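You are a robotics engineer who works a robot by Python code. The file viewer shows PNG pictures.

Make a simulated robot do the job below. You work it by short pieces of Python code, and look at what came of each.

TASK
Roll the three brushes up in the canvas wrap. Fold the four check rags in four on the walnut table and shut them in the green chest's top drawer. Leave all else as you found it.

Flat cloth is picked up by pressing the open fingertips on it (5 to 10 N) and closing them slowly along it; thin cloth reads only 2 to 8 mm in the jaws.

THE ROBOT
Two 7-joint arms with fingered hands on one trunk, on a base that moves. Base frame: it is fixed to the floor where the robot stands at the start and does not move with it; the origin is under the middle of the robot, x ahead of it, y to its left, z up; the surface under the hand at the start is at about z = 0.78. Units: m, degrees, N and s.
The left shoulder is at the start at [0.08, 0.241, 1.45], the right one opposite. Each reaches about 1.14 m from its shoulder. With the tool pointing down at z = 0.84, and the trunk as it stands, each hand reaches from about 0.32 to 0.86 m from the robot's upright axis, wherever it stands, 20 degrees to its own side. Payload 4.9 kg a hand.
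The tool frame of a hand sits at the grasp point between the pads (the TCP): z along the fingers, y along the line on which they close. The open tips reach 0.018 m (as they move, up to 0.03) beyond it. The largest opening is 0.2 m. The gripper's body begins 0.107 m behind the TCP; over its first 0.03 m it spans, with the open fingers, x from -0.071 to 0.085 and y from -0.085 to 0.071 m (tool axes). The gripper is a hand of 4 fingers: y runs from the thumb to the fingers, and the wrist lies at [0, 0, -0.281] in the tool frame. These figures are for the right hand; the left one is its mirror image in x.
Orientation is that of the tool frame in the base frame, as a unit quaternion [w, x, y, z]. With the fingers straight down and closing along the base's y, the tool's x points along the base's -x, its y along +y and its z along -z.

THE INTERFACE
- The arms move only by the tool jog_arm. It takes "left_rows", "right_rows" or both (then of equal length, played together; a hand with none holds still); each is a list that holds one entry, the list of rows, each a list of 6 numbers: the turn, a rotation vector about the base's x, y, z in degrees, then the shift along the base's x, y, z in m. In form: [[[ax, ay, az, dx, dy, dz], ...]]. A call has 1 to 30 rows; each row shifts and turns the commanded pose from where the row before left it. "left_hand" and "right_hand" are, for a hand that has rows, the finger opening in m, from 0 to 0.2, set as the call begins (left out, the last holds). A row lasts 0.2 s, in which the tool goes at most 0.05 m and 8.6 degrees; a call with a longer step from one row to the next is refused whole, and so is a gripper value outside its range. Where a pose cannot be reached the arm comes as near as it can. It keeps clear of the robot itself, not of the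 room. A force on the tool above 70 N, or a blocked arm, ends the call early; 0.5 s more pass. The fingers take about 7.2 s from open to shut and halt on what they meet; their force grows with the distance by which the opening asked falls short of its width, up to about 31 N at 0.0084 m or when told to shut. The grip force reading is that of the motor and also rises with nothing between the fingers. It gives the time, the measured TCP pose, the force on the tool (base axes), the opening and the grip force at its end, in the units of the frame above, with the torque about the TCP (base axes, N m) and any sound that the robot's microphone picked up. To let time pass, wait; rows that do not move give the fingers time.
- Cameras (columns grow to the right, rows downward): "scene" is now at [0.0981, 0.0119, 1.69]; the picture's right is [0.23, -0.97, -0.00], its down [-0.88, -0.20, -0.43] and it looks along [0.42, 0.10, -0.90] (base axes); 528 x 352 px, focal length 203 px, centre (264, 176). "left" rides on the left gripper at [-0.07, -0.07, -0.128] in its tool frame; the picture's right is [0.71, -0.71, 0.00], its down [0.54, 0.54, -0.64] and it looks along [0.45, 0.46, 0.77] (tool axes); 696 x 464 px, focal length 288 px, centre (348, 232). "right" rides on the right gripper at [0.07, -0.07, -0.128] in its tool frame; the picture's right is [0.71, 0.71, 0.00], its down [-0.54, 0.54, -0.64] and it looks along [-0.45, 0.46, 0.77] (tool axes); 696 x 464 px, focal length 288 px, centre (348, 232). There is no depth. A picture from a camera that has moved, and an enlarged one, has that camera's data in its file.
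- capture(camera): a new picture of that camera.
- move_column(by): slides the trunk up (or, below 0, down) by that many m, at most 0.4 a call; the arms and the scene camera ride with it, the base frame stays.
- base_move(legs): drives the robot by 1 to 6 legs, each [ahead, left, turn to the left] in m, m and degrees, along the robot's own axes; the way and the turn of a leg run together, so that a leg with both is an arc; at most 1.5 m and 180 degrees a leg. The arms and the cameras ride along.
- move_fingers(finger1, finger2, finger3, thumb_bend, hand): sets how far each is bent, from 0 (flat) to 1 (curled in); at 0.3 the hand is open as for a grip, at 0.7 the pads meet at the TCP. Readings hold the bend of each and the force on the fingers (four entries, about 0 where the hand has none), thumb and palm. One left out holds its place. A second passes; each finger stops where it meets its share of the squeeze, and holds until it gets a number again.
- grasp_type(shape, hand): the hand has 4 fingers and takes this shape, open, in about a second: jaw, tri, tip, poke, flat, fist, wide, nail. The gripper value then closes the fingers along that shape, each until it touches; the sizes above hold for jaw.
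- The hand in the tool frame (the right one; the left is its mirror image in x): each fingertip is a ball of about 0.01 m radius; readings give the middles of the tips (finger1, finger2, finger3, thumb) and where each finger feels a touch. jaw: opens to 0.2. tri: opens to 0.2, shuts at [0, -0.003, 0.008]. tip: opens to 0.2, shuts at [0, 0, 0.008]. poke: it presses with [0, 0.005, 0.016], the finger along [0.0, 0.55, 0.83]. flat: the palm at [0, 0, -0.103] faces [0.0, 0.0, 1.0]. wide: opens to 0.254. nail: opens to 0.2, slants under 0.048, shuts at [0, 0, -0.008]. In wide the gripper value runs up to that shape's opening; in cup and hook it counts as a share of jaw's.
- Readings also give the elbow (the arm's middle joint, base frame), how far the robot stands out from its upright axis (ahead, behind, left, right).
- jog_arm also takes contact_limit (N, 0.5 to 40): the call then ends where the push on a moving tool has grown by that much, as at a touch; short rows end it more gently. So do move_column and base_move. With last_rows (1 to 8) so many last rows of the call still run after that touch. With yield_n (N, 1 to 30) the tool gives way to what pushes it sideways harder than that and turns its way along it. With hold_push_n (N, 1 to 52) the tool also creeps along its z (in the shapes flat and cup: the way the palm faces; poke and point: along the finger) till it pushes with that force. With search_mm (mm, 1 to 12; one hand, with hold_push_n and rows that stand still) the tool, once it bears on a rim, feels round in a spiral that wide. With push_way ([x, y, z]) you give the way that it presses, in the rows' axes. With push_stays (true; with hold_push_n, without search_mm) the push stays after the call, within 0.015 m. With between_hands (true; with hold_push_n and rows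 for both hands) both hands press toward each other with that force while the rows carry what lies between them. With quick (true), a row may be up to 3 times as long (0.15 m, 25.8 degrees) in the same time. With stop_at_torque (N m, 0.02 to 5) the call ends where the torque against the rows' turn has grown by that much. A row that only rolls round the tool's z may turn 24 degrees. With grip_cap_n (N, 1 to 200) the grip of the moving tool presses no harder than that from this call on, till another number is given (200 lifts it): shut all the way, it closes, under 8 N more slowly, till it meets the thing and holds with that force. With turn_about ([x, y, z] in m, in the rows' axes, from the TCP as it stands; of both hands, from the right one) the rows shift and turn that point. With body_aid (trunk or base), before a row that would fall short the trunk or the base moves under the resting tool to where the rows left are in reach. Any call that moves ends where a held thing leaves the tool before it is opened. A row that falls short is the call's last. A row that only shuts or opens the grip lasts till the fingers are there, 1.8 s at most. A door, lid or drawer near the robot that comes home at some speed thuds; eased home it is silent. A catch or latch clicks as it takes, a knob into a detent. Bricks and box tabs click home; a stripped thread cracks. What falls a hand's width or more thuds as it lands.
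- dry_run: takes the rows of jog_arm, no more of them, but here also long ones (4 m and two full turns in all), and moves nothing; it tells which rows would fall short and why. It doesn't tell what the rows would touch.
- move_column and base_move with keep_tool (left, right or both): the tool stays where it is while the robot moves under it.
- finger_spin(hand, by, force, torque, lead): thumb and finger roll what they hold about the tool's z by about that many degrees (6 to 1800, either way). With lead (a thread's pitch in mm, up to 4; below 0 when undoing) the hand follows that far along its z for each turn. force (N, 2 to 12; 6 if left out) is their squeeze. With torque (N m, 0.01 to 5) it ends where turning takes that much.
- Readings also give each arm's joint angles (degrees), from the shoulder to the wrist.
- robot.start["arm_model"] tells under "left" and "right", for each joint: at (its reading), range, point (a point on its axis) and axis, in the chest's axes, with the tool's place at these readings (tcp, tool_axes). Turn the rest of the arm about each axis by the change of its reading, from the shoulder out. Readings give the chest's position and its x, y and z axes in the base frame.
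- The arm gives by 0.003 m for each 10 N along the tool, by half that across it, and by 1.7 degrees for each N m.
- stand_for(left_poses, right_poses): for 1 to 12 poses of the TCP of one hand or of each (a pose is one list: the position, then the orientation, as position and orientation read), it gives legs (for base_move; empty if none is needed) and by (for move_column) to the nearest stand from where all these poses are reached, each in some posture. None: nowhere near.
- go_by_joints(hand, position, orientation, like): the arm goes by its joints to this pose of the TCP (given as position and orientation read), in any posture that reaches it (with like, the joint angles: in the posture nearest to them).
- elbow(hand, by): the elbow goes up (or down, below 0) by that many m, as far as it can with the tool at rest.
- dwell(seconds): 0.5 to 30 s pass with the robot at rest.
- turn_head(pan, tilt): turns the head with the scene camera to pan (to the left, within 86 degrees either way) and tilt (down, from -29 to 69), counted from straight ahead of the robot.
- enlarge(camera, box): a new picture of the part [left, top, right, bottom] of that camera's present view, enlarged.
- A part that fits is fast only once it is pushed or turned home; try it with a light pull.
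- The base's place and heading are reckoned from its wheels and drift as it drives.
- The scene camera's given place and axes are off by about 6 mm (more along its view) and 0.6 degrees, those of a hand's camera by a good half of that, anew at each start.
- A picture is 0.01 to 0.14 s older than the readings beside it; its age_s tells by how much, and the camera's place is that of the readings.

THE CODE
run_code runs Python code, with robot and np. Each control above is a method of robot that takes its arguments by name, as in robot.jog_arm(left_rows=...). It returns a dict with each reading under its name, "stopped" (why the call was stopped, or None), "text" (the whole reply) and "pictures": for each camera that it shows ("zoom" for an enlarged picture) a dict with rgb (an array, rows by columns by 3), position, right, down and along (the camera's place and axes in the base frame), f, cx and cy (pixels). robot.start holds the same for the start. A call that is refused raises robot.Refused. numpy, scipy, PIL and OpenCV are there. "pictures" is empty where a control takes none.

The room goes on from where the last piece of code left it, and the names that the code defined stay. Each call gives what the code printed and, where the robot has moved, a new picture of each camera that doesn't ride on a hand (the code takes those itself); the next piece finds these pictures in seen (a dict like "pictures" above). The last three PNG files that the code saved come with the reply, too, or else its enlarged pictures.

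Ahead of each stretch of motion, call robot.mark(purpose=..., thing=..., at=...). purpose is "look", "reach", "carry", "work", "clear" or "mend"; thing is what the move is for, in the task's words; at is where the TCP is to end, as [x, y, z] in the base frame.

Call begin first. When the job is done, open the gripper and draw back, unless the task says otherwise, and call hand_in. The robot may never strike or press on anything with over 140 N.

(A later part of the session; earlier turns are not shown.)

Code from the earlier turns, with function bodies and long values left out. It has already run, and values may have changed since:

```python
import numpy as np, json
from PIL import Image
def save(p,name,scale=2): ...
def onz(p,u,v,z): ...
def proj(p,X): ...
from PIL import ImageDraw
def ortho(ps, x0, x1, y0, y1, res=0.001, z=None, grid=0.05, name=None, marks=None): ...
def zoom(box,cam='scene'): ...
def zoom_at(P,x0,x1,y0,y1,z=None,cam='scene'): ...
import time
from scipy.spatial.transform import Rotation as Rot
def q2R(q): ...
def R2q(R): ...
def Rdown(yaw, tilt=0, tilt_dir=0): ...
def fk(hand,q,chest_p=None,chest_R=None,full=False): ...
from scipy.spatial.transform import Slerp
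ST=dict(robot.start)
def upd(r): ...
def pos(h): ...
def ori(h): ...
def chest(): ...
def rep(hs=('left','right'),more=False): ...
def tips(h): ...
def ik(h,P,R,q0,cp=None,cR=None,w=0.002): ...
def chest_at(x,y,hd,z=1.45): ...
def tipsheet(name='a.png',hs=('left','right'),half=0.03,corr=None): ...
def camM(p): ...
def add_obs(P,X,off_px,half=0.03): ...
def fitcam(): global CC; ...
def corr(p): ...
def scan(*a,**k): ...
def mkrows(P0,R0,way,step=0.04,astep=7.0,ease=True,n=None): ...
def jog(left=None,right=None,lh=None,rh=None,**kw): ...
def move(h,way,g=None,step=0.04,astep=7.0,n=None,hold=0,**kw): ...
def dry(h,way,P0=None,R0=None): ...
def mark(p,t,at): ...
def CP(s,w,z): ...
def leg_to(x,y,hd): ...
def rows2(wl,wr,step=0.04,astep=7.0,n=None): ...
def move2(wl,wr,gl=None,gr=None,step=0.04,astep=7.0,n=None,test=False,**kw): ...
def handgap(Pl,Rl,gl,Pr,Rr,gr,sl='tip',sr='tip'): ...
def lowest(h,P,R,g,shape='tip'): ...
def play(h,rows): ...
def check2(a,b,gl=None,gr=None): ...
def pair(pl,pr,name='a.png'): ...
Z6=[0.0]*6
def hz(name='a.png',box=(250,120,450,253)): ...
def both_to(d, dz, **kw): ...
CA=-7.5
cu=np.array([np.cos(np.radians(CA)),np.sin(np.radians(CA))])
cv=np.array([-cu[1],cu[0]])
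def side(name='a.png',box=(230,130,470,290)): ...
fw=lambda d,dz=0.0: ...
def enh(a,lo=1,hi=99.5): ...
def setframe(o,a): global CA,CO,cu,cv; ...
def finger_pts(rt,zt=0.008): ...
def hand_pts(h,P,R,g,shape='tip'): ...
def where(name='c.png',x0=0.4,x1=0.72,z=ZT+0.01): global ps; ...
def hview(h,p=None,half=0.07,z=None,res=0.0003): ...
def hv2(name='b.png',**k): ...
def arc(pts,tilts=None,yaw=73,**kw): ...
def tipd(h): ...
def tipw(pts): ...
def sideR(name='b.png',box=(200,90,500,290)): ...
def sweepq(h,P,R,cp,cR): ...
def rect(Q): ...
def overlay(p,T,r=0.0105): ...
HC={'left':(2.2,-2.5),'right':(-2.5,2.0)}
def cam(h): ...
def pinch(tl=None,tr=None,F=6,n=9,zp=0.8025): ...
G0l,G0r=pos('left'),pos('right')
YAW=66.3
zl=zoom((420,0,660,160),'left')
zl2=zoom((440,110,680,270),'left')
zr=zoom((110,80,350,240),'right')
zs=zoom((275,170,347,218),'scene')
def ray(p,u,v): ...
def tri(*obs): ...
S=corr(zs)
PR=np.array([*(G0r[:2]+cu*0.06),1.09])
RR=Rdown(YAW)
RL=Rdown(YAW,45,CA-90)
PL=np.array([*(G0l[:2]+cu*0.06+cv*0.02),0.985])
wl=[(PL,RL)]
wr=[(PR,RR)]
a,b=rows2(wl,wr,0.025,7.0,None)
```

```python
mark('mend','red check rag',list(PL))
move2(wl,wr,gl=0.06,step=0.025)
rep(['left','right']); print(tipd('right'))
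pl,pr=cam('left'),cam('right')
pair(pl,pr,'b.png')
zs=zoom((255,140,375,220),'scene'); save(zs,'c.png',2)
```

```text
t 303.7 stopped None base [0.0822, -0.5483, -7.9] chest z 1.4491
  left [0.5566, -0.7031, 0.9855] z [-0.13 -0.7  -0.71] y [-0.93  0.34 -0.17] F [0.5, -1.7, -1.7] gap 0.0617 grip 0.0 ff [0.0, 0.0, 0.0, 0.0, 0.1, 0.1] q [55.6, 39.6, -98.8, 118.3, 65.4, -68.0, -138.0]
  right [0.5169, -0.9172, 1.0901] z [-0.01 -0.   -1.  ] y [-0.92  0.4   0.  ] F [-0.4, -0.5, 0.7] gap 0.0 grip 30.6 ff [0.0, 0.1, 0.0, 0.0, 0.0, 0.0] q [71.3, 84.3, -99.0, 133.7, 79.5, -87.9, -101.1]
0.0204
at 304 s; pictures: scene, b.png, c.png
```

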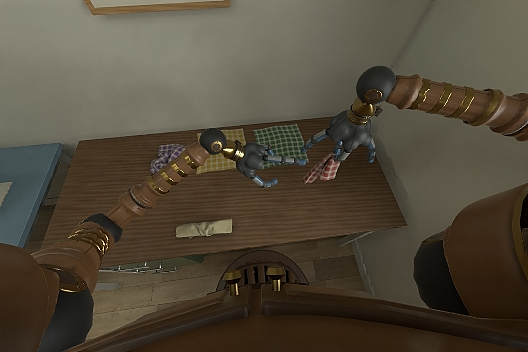

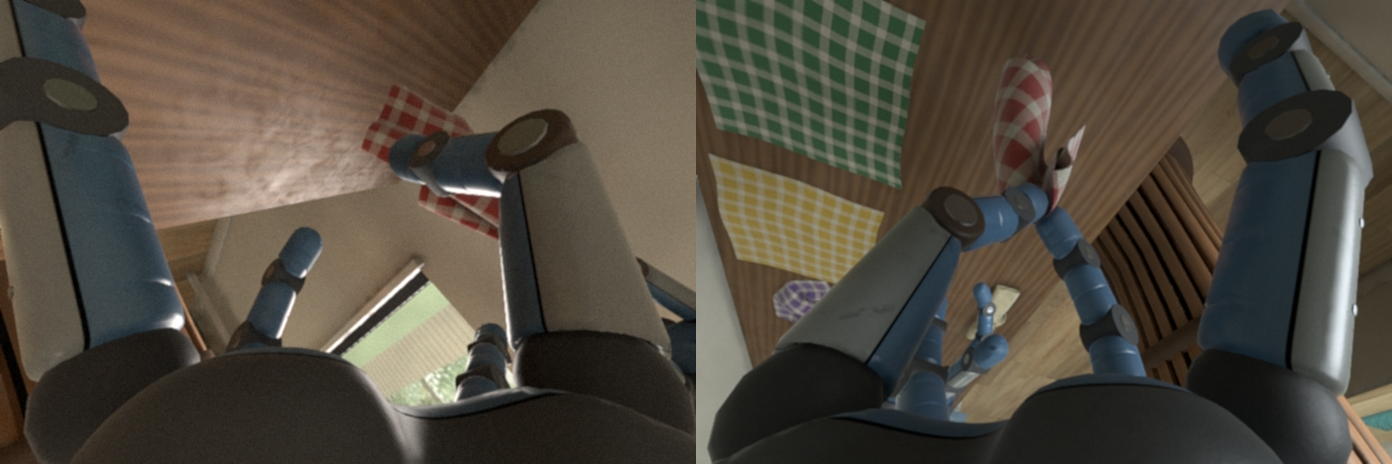

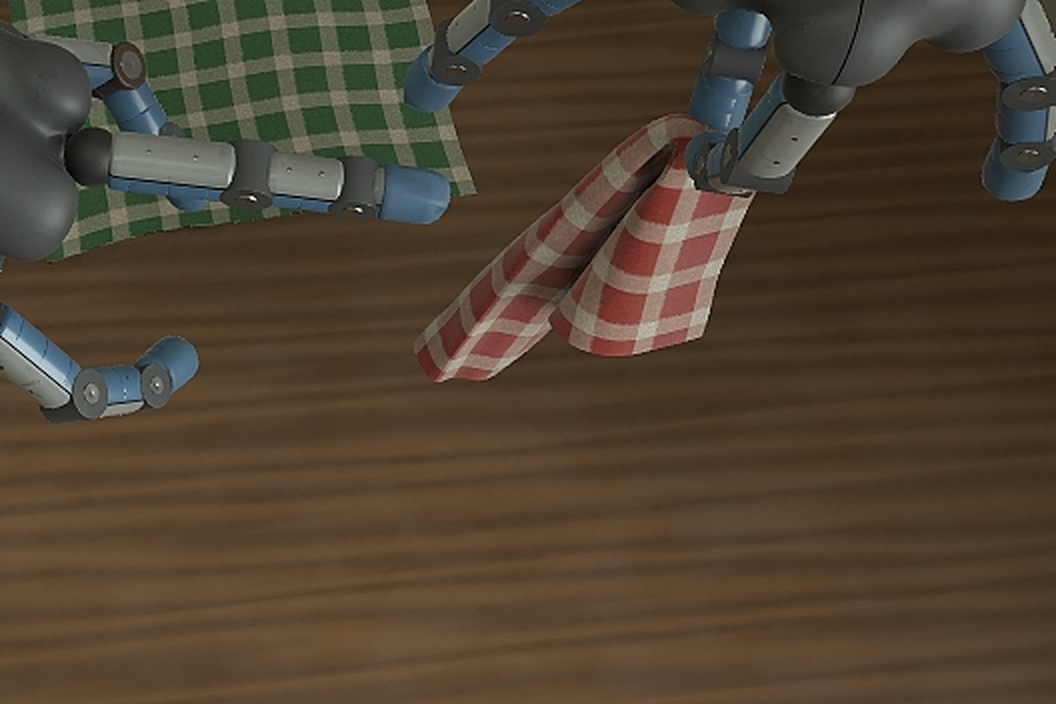

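```python
zl=zoom((330,70,570,250),'left'); save(zl,'a.png',1.5)
zr=zoom((230,40,470,220),'right'); save(zr,'b.png',1.5)
zs=zoom((295,145,355,190),'scene'); save(zs,'c.png',2)
print(zl['rgb'].shape,zr['rgb'].shape,zs['rgb'].shape, ST['right_elbow'] if 'right_elbow' in ST else [k for k in ST if 'elb' in k])
```

```text
(464, 696, 3) (464, 696, 3) (352, 528, 3) [0.245, -1.228, 1.399]
at 309 s; pictures: a.png, b.png, c.png
```

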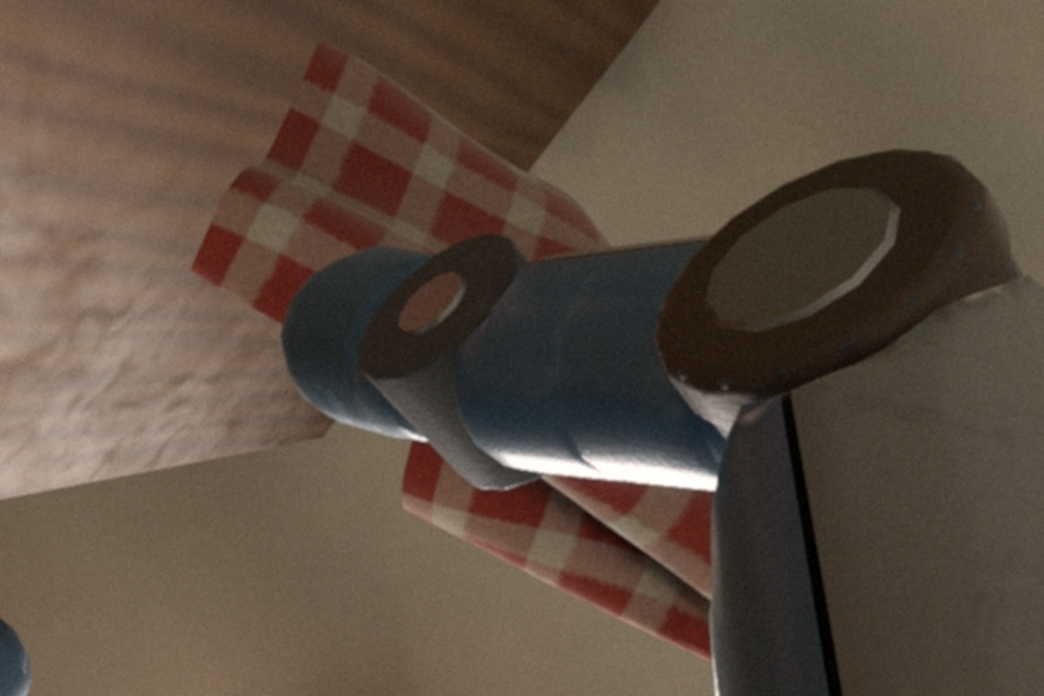

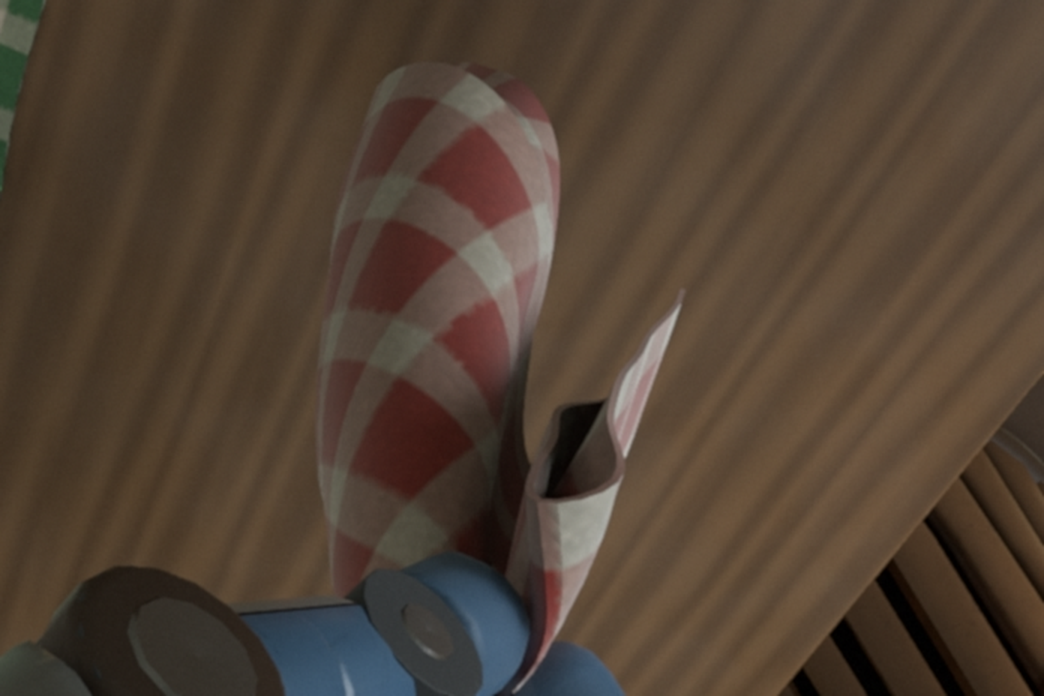

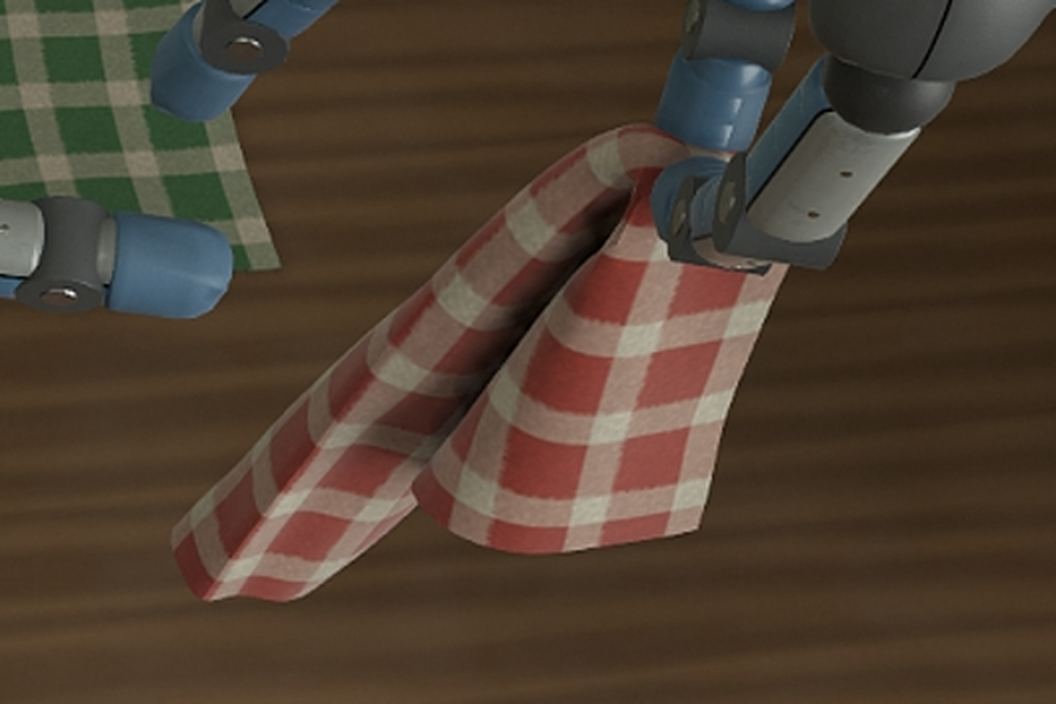

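```python
S=corr(zs)
for nm,(us,vs),(ul,vl) in [('5end',(212,600),(193,268)),('5x1',(235,572),(238,285)),('6x1',(192,523),(275,228)),('6end',(172,535),(243,180))]:
    print(nm,tri((S,us/2,vs/2),(zl,ul/1.5,vl/1.5)))
# crossings on the 5th stripe: distances from the first along the scene rays
X1=tri((S,235/2,572/2),(zl,238/1.5,285/1.5))[0]
for nm,(u,v) in [('5x2',(290,505)),('5x3',(335,435)),('5x4',(398,368)),('5x5',(462,297)),('5x6',(530,225)),('5x7',(603,158)),('4x1',(310,575)),('4x2',(375,508))]:
    o,d=ray(S,u/2,v/2)
    print(nm,[ (o+d*(z-o[2])/d[2]).round(3).tolist() for z in (0.88,0.92,0.96,1.0,1.04,1.08)])
print(tips('right'))
```

```text
5end (array([ 0.5189, -0.8389,  0.8812]), [0.0017, 0.0017])
5x1 (array([ 0.5215, -0.8446,  0.8927]), [0.0022, 0.0022])
6x1 (array([ 0.5406, -0.8392,  0.8945]), [0.0051, 0.0051])
6end (array([ 0.5447, -0.8373,  0.88  ]), [0.0052, 0.0052])
5x2 [[0.542, -0.869, 0.88], [0.524, -0.855, 0.92], [0.506, -0.84, 0.96], [0.488, -0.825, 1.0], [0.47, -0.811, 1.04], [0.452, -0.796, 1.08]]
5x3 [[0.561, -0.89, 0.88], [0.542, -0.874, 0.92], [0.523, -0.858, 0.96], [0.504, -0.843, 1.0], [0.485, -0.827, 1.04], [0.466, -0.811, 1.08]]
5x4 [[0.578, -0.915, 0.88], [0.558, -0.898, 0.92], [0.538, -0.881, 0.96], [0.519, -0.864, 1.0], [0.499, -0.847, 1.04], [0.479, -0.83, 1.08]]
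5x5 [[0.597, -0.942, 0.88], [0.576, -0.924, 0.92], [0.555, -0.905, 0.96], [0.535, -0.887, 1.0], [0.514, -0.869, 1.04], [0.493, -0.851, 1.08]]
5x6 [[0.616, -0.971, 0.88], [0.594, -0.951, 0.92], [0.573, -0.931, 0.96], [0.551, -0.912, 1.0], [0.529, -0.892, 1.04], [0.508, -0.872, 1.08]]
5x7 [[0.634, -1.001, 0.88], [0.611, -0.98, 0.92], [0.589, -0.959, 0.96], [0.566, -0.938, 1.0], [0.544, -0.916, 1.04], [0.521, -0.895, 1.08]]
4x1 [[0.519, -0.868, 0.88], [0.503, -0.853, 0.92], [0.486, -0.838, 0.96], [0.469, -0.824, 1.0], [0.452, -0.809, 1.04], [0.435, -0.795, 1.08]]
4x2 [[0.536, -0.893, 0.88], [0.518, -0.877, 0.92], [0.5, -0.861, 0.96], [0.483, -0.845, 1.0], [0.465, -0.829, 1.04], [0.447, -0.814, 1.08]]
[[ 0.47137566 -1.02274124  1.08466666]
 [ 0.50579901 -0.91304688  1.08225592]
 [ 0.56383113 -0.81105516  1.08322088]
 [ 0.52452283 -0.92114506  1.08216596]]
at 309 s; pictures: none, as the robot has not moved
```

```python
shift=np.array([0.0,0.07,0.05])
ridge_up=np.array([0.527,-0.90,1.07])-np.array([0.5215,-0.8446,0.893]); ridge_up/=np.linalg.norm(ridge_up)
def Rridge(adir,twist=-14):
    a=np.array([np.cos(np.radians(adir)),np.sin(np.radians(adir)),0.0])
    z=a-ridge_up*(a@ridge_up); z/=np.linalg.norm(z)
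    x=ridge_up; y=np.cross(z,x)
    R=Rot.from_matrix(np.stack([x,y,z],1))
    return R*Rot.from_euler('z',twist,degrees=True)
print(ori('left').as_matrix().round(2), Rdown(YAW).as_matrix().round(2))
apex=np.array([0.5225,-0.850,0.908])+shift
for ad in (-56,-65,-75):
  for tw in (14,):
    R=Rridge(ad,tw); z=R.as_matrix()[:,2]
    Pg=apex+z*(0.02-0.008); Pp=Pg-z*0.06
    wl=[(Pp,R)]; wr=[(pos('right')+shift,ori('right'))]
    a,b=rows2(wl,wr,0.025,7.0,None)
    print(ad,tw,R.as_matrix().round(2).tolist(),Pg.round(3),len(a),check2(a,b,0.06,None).min(),round(lowest('left',Pg,R,0.06),3),round(handgap(Pg,R,0.06,*wr[0],0.0),3),round(handgap(Pg,R,0.0,*wr[0],0.0),3))
    print(move2(wl+[(Pg,R)],wr+wr,step=0.025,test=True)[:500])
```

```text
[[-0.35 -0.93 -0.13]
 [-0.64  0.34 -0.7 ]
 [ 0.69 -0.17 -0.71]] [[-0.4  -0.92  0.  ]
 [-0.92  0.4   0.  ]
 [-0.    0.   -1.  ]]
-56 14 [[-0.17, -0.8, 0.57], [-0.42, -0.46, -0.78], [0.89, -0.37, -0.26]] [ 0.529 -0.789  0.955] 10 0.042 0.818 0.025 0.054
every row is in reach
left fingertips at the last pose, as now bent (base frame): [[0.548, -0.719, 0.83], [0.502, -0.813, 0.938], [0.497, -0.84, 1.088], [0.566, -0.776, 0.968]]
right fingertips at the last pose, as now bent (base frame): [[0.471, -0.953, 1.135], [0.507, -0.843, 1.132], [0.563, -0.741, 1.134], [0.524, -0.85, 1.132]]
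-65 14 [[-0.19, -0.88, 0.43], [-0.39, -0.34, -0.86], [0.9, -0.33, -0.28]] [ 0.528 -0.79   0.955] 9 0.042 0.817 0.025 0.054
every row is in reach
left fingertips at the last pose, as now bent (base frame): [[0.55, -0.725, 0.828], [0.496, -0.81, 0.939], [0.494, -0.835, 1.09], [0.566, -0.783, 0.966]]
right fingertips at the last pose, as now bent (base frame): [[0.471, -0.953, 1.135], [0.507, -0.843, 1.132], [0.563, -0.741, 1.134], [0.524, -0.85, 1.132]]
-75 14 [[-0.2, -0.94, 0.26], [-0.35, -0.18, -0.92], [0.91, -0.28, -0.3]] [ 0.526 -0.791  0.954] 8 0.041 0.815 0.025 0.055
every row is in reach
left fingertips at the last pose, as now bent (base frame): [[0.552, -0.73, 0.826], [0.49, -0.805, 0.941], [0.492, -0.83, 1.092], [0.565, -0.791, 0.963]]
right fingertips at the last pose, as now bent (base frame): [[0.471, -0.953, 1.135], [0.507, -0.843, 1.133], [0.563, -0.741, 1.134], [0.524, -0.85, 1.133]]
at 311 s; pictures: scene
```

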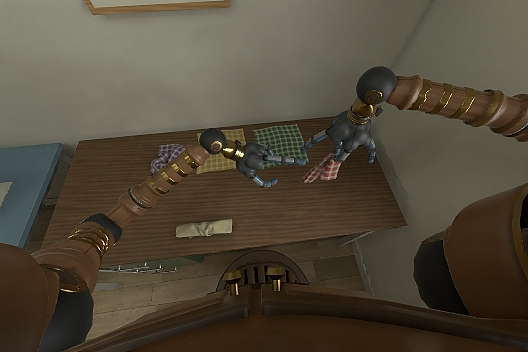

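```python
R=Rridge(-62,14); z=R.as_matrix()[:,2]
Pg=apex+z*(0.02-0.008); Pp=Pg-z*0.05
mark('mend','red check rag',list(Pg))
move2([(Pp,R)],[(pos('right')+shift,ori('right'))],gl=0.055,step=0.02)
rep(['left','right']); print(tipd('right'),ST['right_elbow'],ST['left_elbow'])
time.sleep(1.0) if 'time' in globals() else None
zl=zoom((210,80,510,280),'left'); save(zl,'a.png',1.5)
zs=zoom((265,130,355,190),'scene'); save(zs,'c.png',2)
print(tips('left'))
```

```text
t 313.7 stopped None base [0.0822, -0.5483, -7.9] chest z 1.4495
  left [0.5039, -0.7474, 0.9686] z [ 0.48 -0.83 -0.27] y [-0.86 -0.38 -0.34] F [-0.8, -2.7, -0.8] gap 0.0558 grip 0.0 ff [0.0, 0.0, 0.0, 0.0, 0.1, 0.0] q [82.6, 34.9, -147.0, 123.6, -24.9, -26.1, -65.9]
  right [0.5168, -0.8468, 1.1398] z [-0.   -0.01 -1.  ] y [-0.92  0.4  -0.  ] F [-0.8, -3.4, -0.2] gap 0.0 grip 30.6 ff [0.1, 0.0, 0.1, 0.0, 0.0, 0.1] q [62.4, 86.1, -92.6, 137.0, 85.1, -91.4, -89.6]
0.0199 [0.311, -1.206, 1.418] [0.27, -0.109, 1.063]
[[ 0.52484243 -0.67900508  0.84141506]
 [ 0.47578452 -0.76799455  0.95367906]
 [ 0.47278947 -0.79622698  1.10129451]
 [ 0.53921997 -0.7400976   0.9796397 ]]
at 315 s; pictures: scene, a.png, c.png
```

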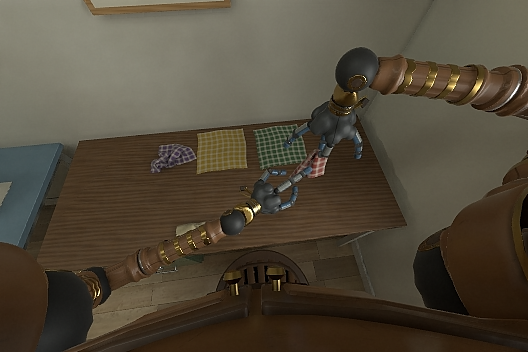

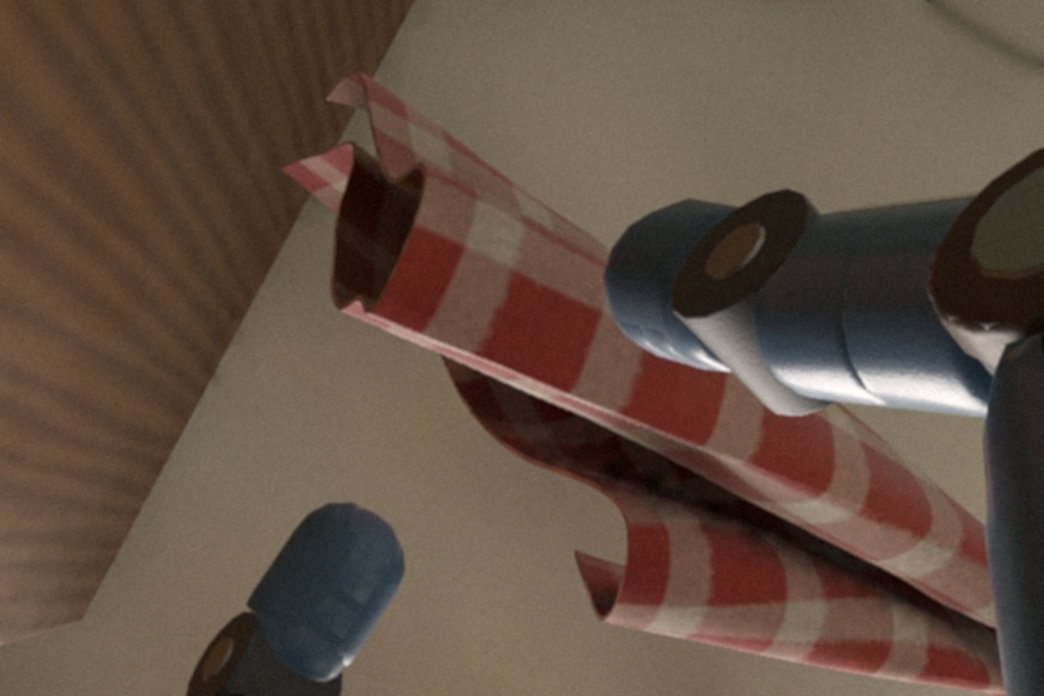

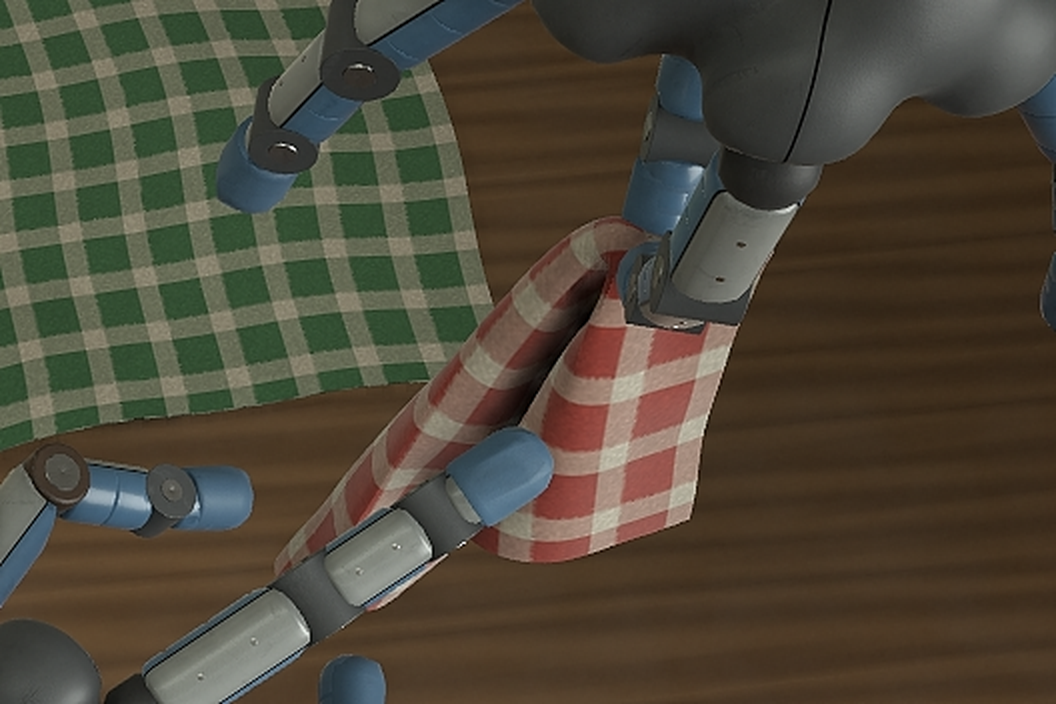

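```python
S=corr(zs)
print(tri((S,277/2,565/2),(zl,420/1.5,167/1.5)), tri((S,292/2,553/2),(zl,495/1.5,232/1.5)))
def marks_on(p,pts,name,scale=1.5):
    im=Image.fromarray(p['rgb'].astype(np.uint8)).resize((int(p['rgb'].shape[1]*scale),int(p['rgb'].shape[0]*scale)),Image.BICUBIC); dr=ImageDraw.Draw(im)
    for k,X in pts.items():
        u,v=np.array(proj(p,X))[:2]*scale; dr.ellipse([u-4,v-4,u+4,v+4],outline=(0,255,0)); dr.text((u+6,v-6),k,fill=(0,255,0))
    im.save(name)
M=R.as_matrix()
pts={'5end':np.array([0.5189,-0.8389,0.8812])+shift,'5x1':np.array([0.5215,-0.8446,0.8927])+shift,'5x2':np.array([0.523,-0.854,0.921])+shift,'6x1':np.array([0.5406,-0.8392,0.8945])+shift,'4x1':np.array([0.514,-0.864,0.893])+shift,
 'thumb':Pg+M@[0,-0.0375,0.008],'f2':Pg+M@[0,0.0375,0.008],'mid':Pg+M@[0,0,0.008]}
marks_on(zl,pts,'a.png')
for k,X in pts.items(): print(k,(M.T@(X-Pg)).round(3))
```

```text
(array([ 0.5415, -0.7631,  0.93  ]), [0.0057, 0.0057]) (array([ 0.5379, -0.7655,  0.9461]), [0.0062, 0.0062])
5end [-0.028  0.008 -0.016]
5x1 [-0.016  0.004 -0.013]
5x2 [ 0.013 -0.003 -0.012]
6x1 [-0.02  -0.015 -0.009]
4x1 [-0.006  0.018 -0.   ]
thumb [-0.    -0.038  0.008]
f2 [0.    0.037 0.008]
mid [-0.     0.     0.008]
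at 315 s; pictures: a.png
```

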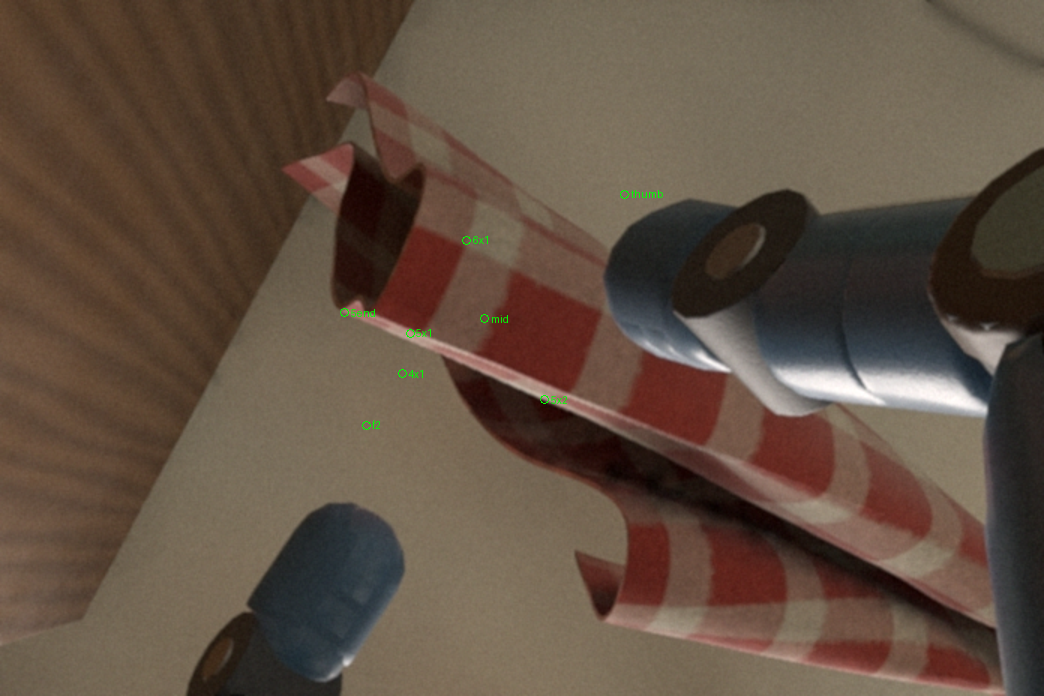

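```python
C=Pg+M@np.array([0.002,-0.004,0.008]); R2=Rridge(-52,14); P2=C-0.008*R2.as_matrix()[:,2]
print(dry('left',[(P2,R2)])[:300] if isinstance(dry('left',[(P2,R2)]),str) else '')
print(handgap(P2,R2,0.055,pos('right'),ori('right'),0.0))
move('left',[(P2,R2)],step=0.012)
zl=zoom((210,80,510,280),'left'); save(zl,'a.png',1.5)
zs=zoom((265,130,355,190),'scene'); save(zs,'c.png',2)
rep(['left'])
```

```text
every row is in reach
left fingertips at the last pose, as now bent (base frame): [[0.545, -0.717, 0.832], [0.507, -0.815, 0.941], [0.5, -0.845, 1.088], [0.563, -0.777, 0.97]]
0.022547755559537967
t 320.7 stopped None base [0.0822, -0.5483, -7.9] chest z 1.4497
  left [0.5306, -0.7903, 0.9579] z [ 0.63 -0.73 -0.25] y [-0.76 -0.52 -0.39] F [-1.4, -3.3, -0.6] gap 0.0558 grip 0.0 ff [0.0, 0.0, 0.0, 0.0, 0.1, 0.0] q [77.4, 26.0, -145.3, 117.1, -42.4, -36.1, -54.5]
at 321 s; pictures: scene, a.png, c.png
```

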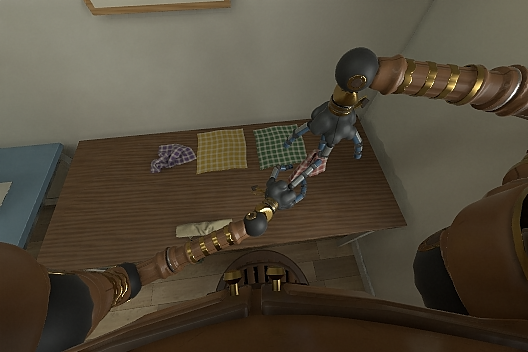

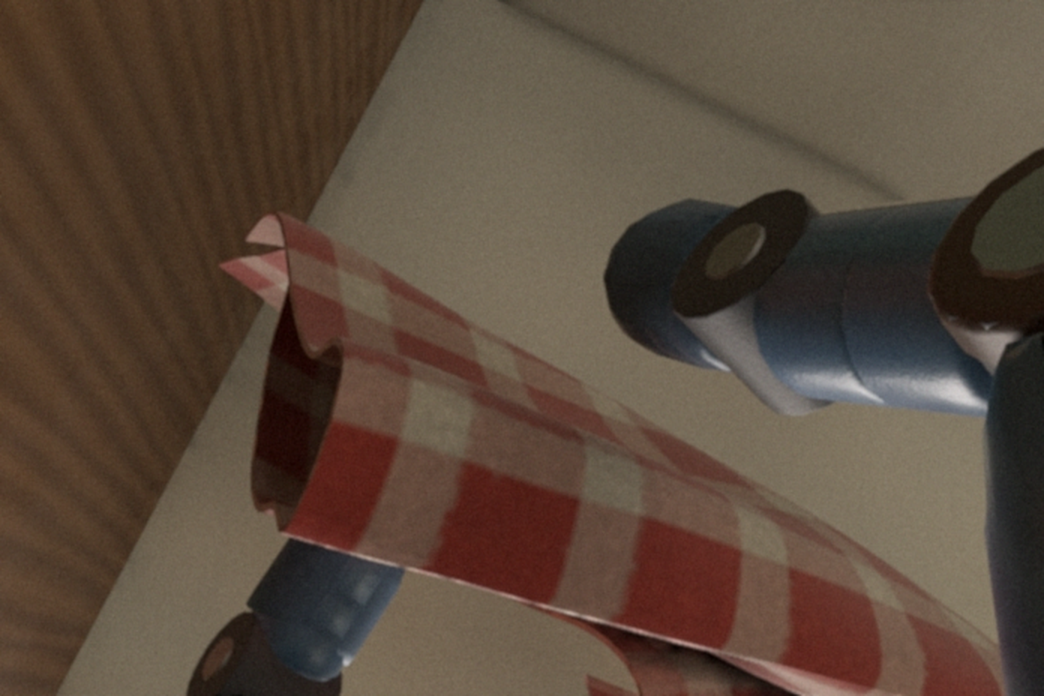

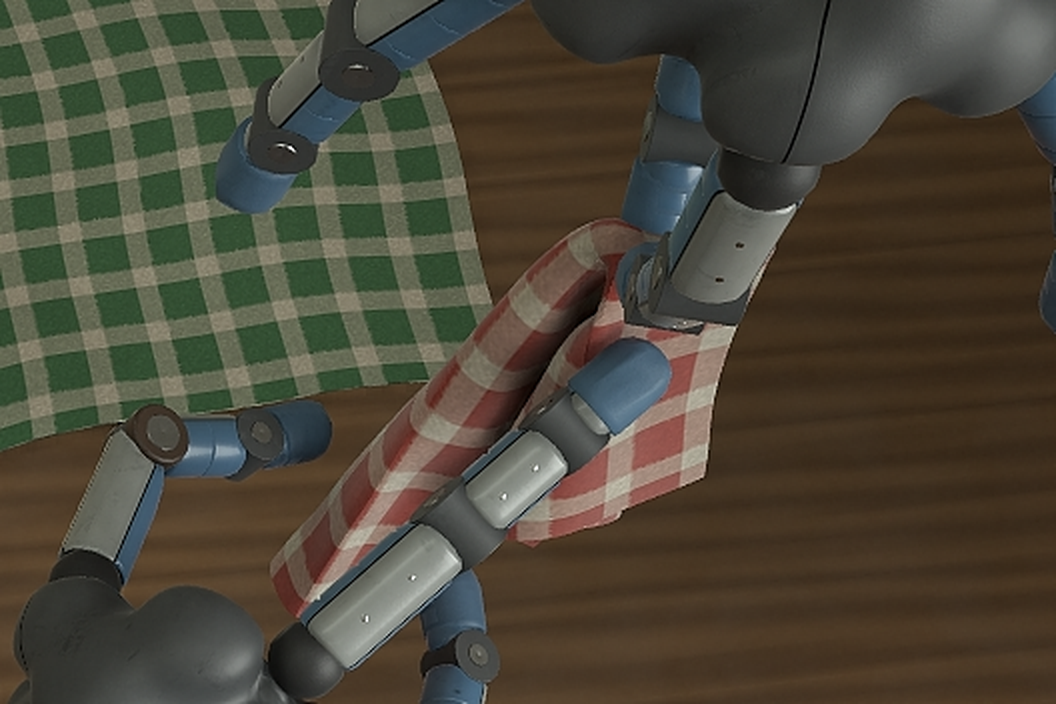

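```python
jog(left=[Z6]*3,lh=0.0)
if ST['left_finger_gap']>0.012: jog(left=[Z6]*4)
rep(['left'],True); print(tipd('left'),tipd('right'))
zl=zoom((210,80,510,280),'left'); save(zl,'a.png',1.5)
zs=zoom((265,130,355,190),'scene'); save(zs,'c.png',2)
```

```text
t 325.2 stopped None base [0.0822, -0.5483, -7.9] chest z 1.4496
  left [0.5304, -0.7899, 0.958] z [ 0.63 -0.73 -0.25] y [-0.76 -0.52 -0.39] F [-1.2, -3.4, -0.4] gap 0.0 grip 31.3 ff [0.1, 0.0, 0.0, 0.1, 0.1, 0.0] q [77.4, 26.0, -145.4, 117.1, -42.3, -36.0, -54.5]
    tips [[-0.1195, 0.0003, 0.005], [-0.0006, 0.0073, 0.0131], [0.1231, 0.0003, 0.0039], [0.0, -0.0102, 0.0104]] bend [0.23, 0.67, 0.19, 0.7] T [-0.2, 0.28, 0.83] elbow [0.268, -0.175, 1.033]
0.0177 0.0199
at 326 s; pictures: scene, a.png, c.png
```

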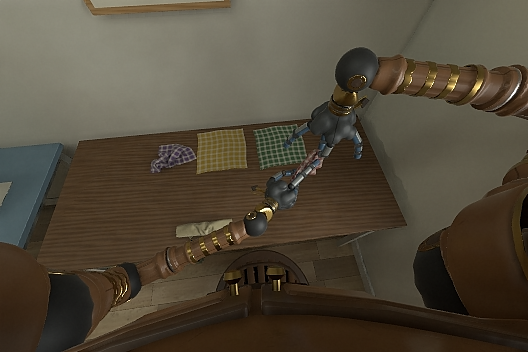

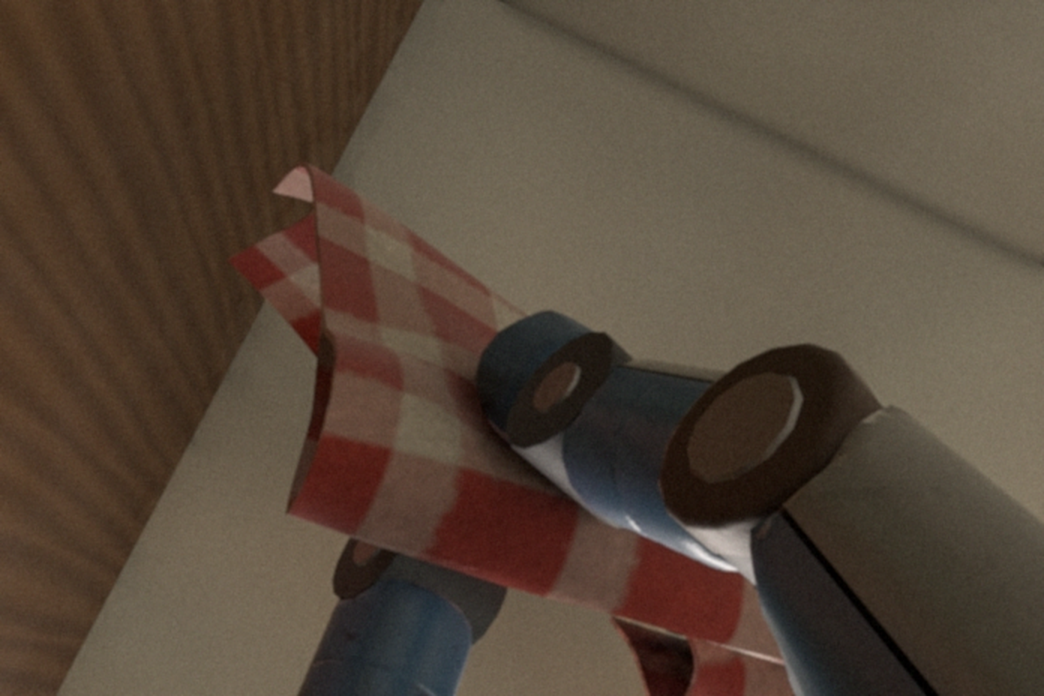

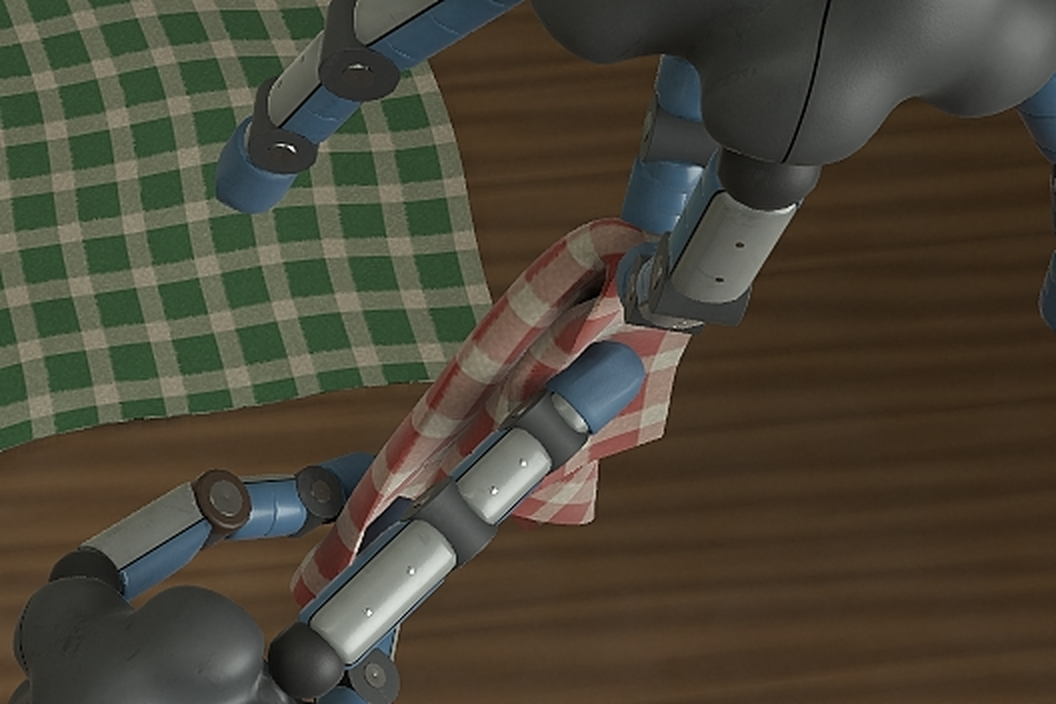

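```python
def pc(h): return pos(h)+ori(h).apply([0,0,0.008])
d0=pc('left')-pc('right'); L0=np.linalg.norm(d0); print(L0)
Lr=0.19
Pr1=np.array([*(G0r[:2]+cu*0.04+cv*0.005),0.96]); Rf=Rdown(YAW)
d1=np.array([*cv,0.0])
wl=[];wr=[]
sl=Slerp([0,1],Rot.concatenate([ori('left'),Rf]))
for t in np.linspace(0,1,9)[1:]:
    ang=np.arccos(d0@d1/L0); d=(np.sin((1-t)*ang)*d0/L0+np.sin(t*ang)*d1)/np.sin(ang)*(L0+(Lr-L0)*t)
    Pr=pos('right')*(1-t)+Pr1*t; Rl=sl(t)
    wr.append((Pr,Rf)); wl.append((Pr+Rf.apply([0,0,0.008])+d-Rl.apply([0,0,0.008]),Rl))
a,b=rows2(wl,wr,0.02,6.0,None); print(len(a),check2(a,b)); print([round(float(lowest('left',P,R,0.0)),3) for P,R in play('left',a)])
print(move2(wl,wr,step=0.02,astep=6,test=True)[:400]); print(wl[-1][0],wr[-1][0])
```

```text
0.18420232262674252
17 [0.05  0.049 0.049 0.048 0.049 0.049 0.041 0.034 0.029 0.027 0.025 0.023
 0.021 0.021 0.02  0.021 0.02 ]
[0.844, 0.842, 0.841, 0.842, 0.844, 0.849, 0.854, 0.861, 0.868, 0.877, 0.887, 0.897, 0.908, 0.919, 0.93, 0.94, 0.942]
every row is in reach
left fingertips at the last pose, as now bent (base frame): [[0.578, -0.616, 0.954], [0.525, -0.719, 0.948], [0.482, -0.834, 0.956], [0.541, -0.726, 0.949]]
right fingertips at the last pose, as now bent (base frame): [[0.452, -1.014, 0.954], [0.488, -0.904, 0.951], [0.545, -0.802, 0.954], [0.505, -0.911, 0.952]]
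[ 0.53202183 -0.72119451  0.96      ] [ 0.49804941 -0.90813266  0.96      ]
at 326 s; pictures: scene
```

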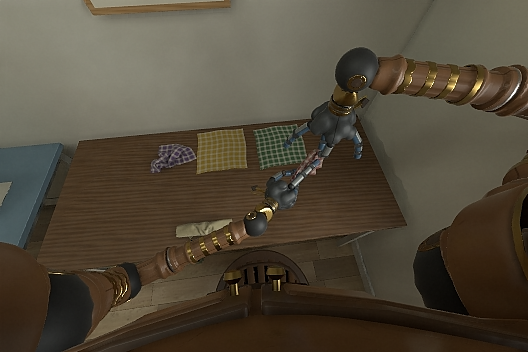

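```python
mark('mend','red check rag',list(wl[-1][0]))
move2(wl,wr,step=0.02,astep=6)
rep(['left','right'],True); print(tipd('left'),tipd('right'))
pl,pr=cam('left'),cam('right')
pair(pl,pr,'b.png')
a=zoom((230,80,455,230),'left'); b=zoom((255,70,480,220),'right'); pair(a,b,'a.png')
zs=zoom((265,155,355,215),'scene'); save(zs,'c.png',2)
```

```text
t 330.0 stopped None base [0.0822, -0.5483, -7.9] chest z 1.4496
  left [0.5317, -0.7215, 0.9604] z [-0. -0. -1.] y [-0.92  0.4   0.  ] F [-0.4, -2.8, 2.4] gap 0.0 grip 30.6 ff [0.1, 0.0, 0.1, 0.0, 0.0, 0.1] q [15.4, 66.2, -99.6, 110.2, 64.2, -89.6, -98.7]
    tips [[-0.1147, 0.0, 0.0062], [0.0005, 0.0079, 0.012], [0.1231, 0.0003, 0.0039], [0.0, -0.0102, 0.0104]] bend [0.26, 0.67, 0.19, 0.7] T [0.52, -0.27, 0.09] elbow [0.597, -0.31, 1.263]
  right [0.4984, -0.9079, 0.9597] z [ 0.  0. -1.] y [-0.92  0.4   0.  ] F [-1.4, 1.3, 0.6] gap 0.0 grip 30.8 ff [0.0, 0.1, 0.0, 0.0, 0.0, 0.1] q [72.3, 76.4, -114.9, 130.2, 63.0, -80.6, -101.0]
    tips [[0.1149, -0.0007, 0.0062], [0.0001, 0.0112, 0.0093], [-0.1161, -0.0004, 0.0061], [0.0005, -0.0086, 0.0079]] bend [0.26, 0.69, 0.26, 0.7] T [-0.4, -0.32, 0.05] elbow [0.233, -1.217, 1.327]
0.0182 0.0199
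at 331 s; pictures: scene, b.png, a.png, c.png
```

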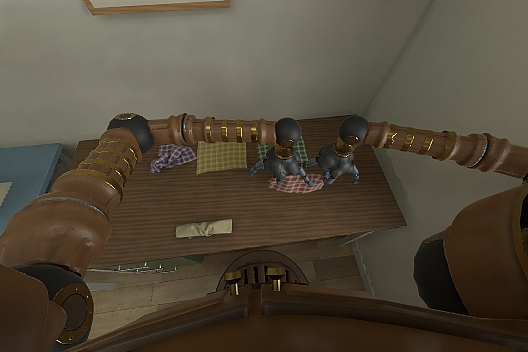

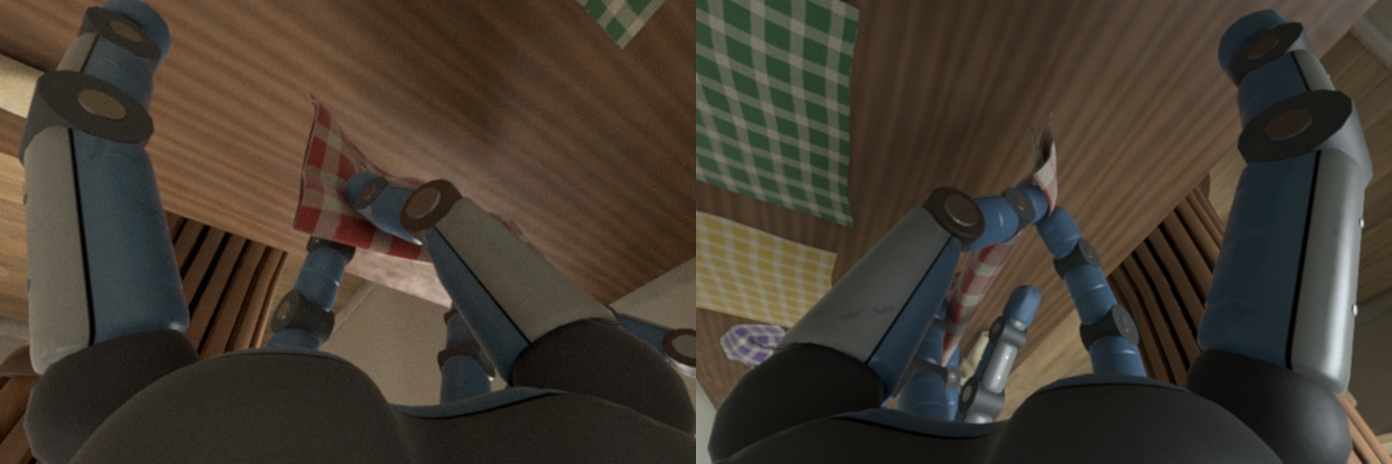

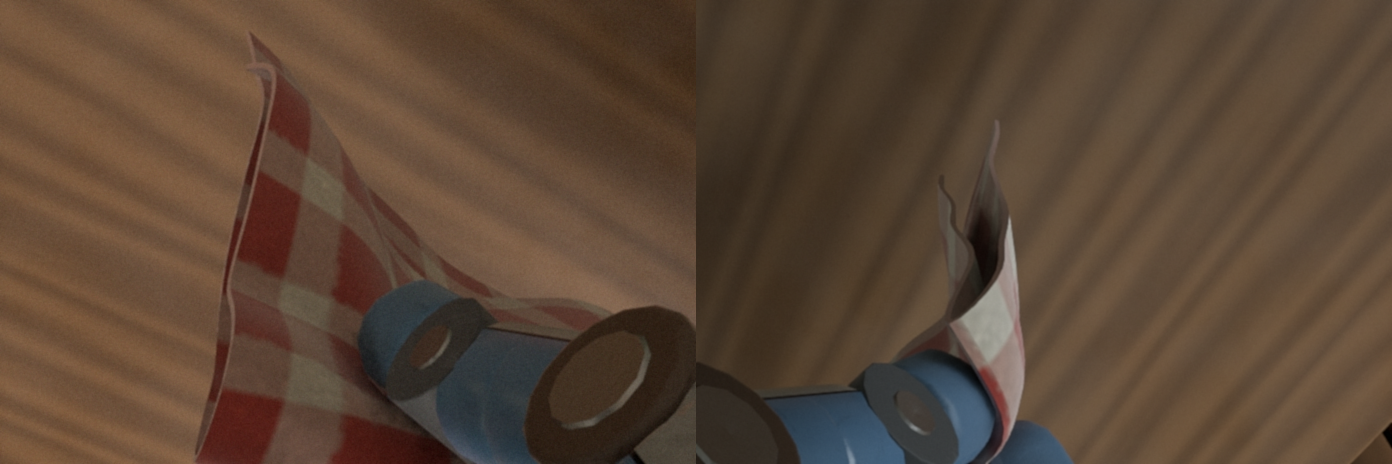

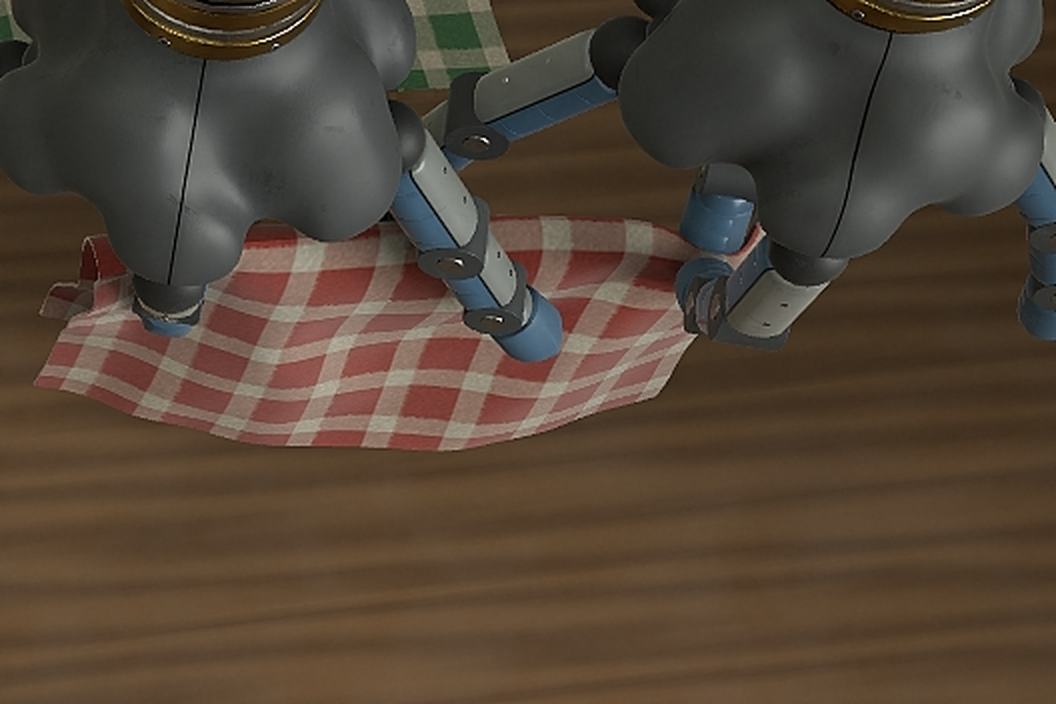

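```python
S=corr(zs)
print('L near',tri((S,35/2,385/2),(a,250,32)))
print('L far',tri((S,40/2,316/2),(a,247,66)))
print('R near',tri((S,658/2,397/2),(b,300,120)))
o,d=ray(b,246,175); print('R far ray',[(o+d*(z-o[2])/d[2]).round(3).tolist() for z in (0.82,0.84,0.86,0.88)])
print(pc('left'),pc('right'))
```

```text
L near (array([ 0.5545, -0.6805,  0.8336]), [0.0007, 0.0007])
L far (array([ 0.5607, -0.6829,  0.8816]), [0.0009, 0.0009])
R near (array([ 0.5008, -0.9247,  0.8172]), [0.0005, 0.0005])
R far ray [[0.511, -0.905, 0.82], [0.512, -0.912, 0.84], [0.514, -0.919, 0.86], [0.516, -0.926, 0.88]]
[ 0.53168661 -0.72150878  0.95240002] [ 0.49840464 -0.90787785  0.95170003]
at 331 s; pictures: none, as the robot has not moved
```

```python
a2=zoom((280,85,380,151),'left'); save(a2,'a.png',1.5)
zs2=zoom((263,170,293,190),'scene'); save(zs2,'c.png',2)
b2=zoom((220,230,370,370),'right'); save(b2,'b.png',1.5)
```

```text
at 331 s; pictures: a.png, c.png, b.png
```

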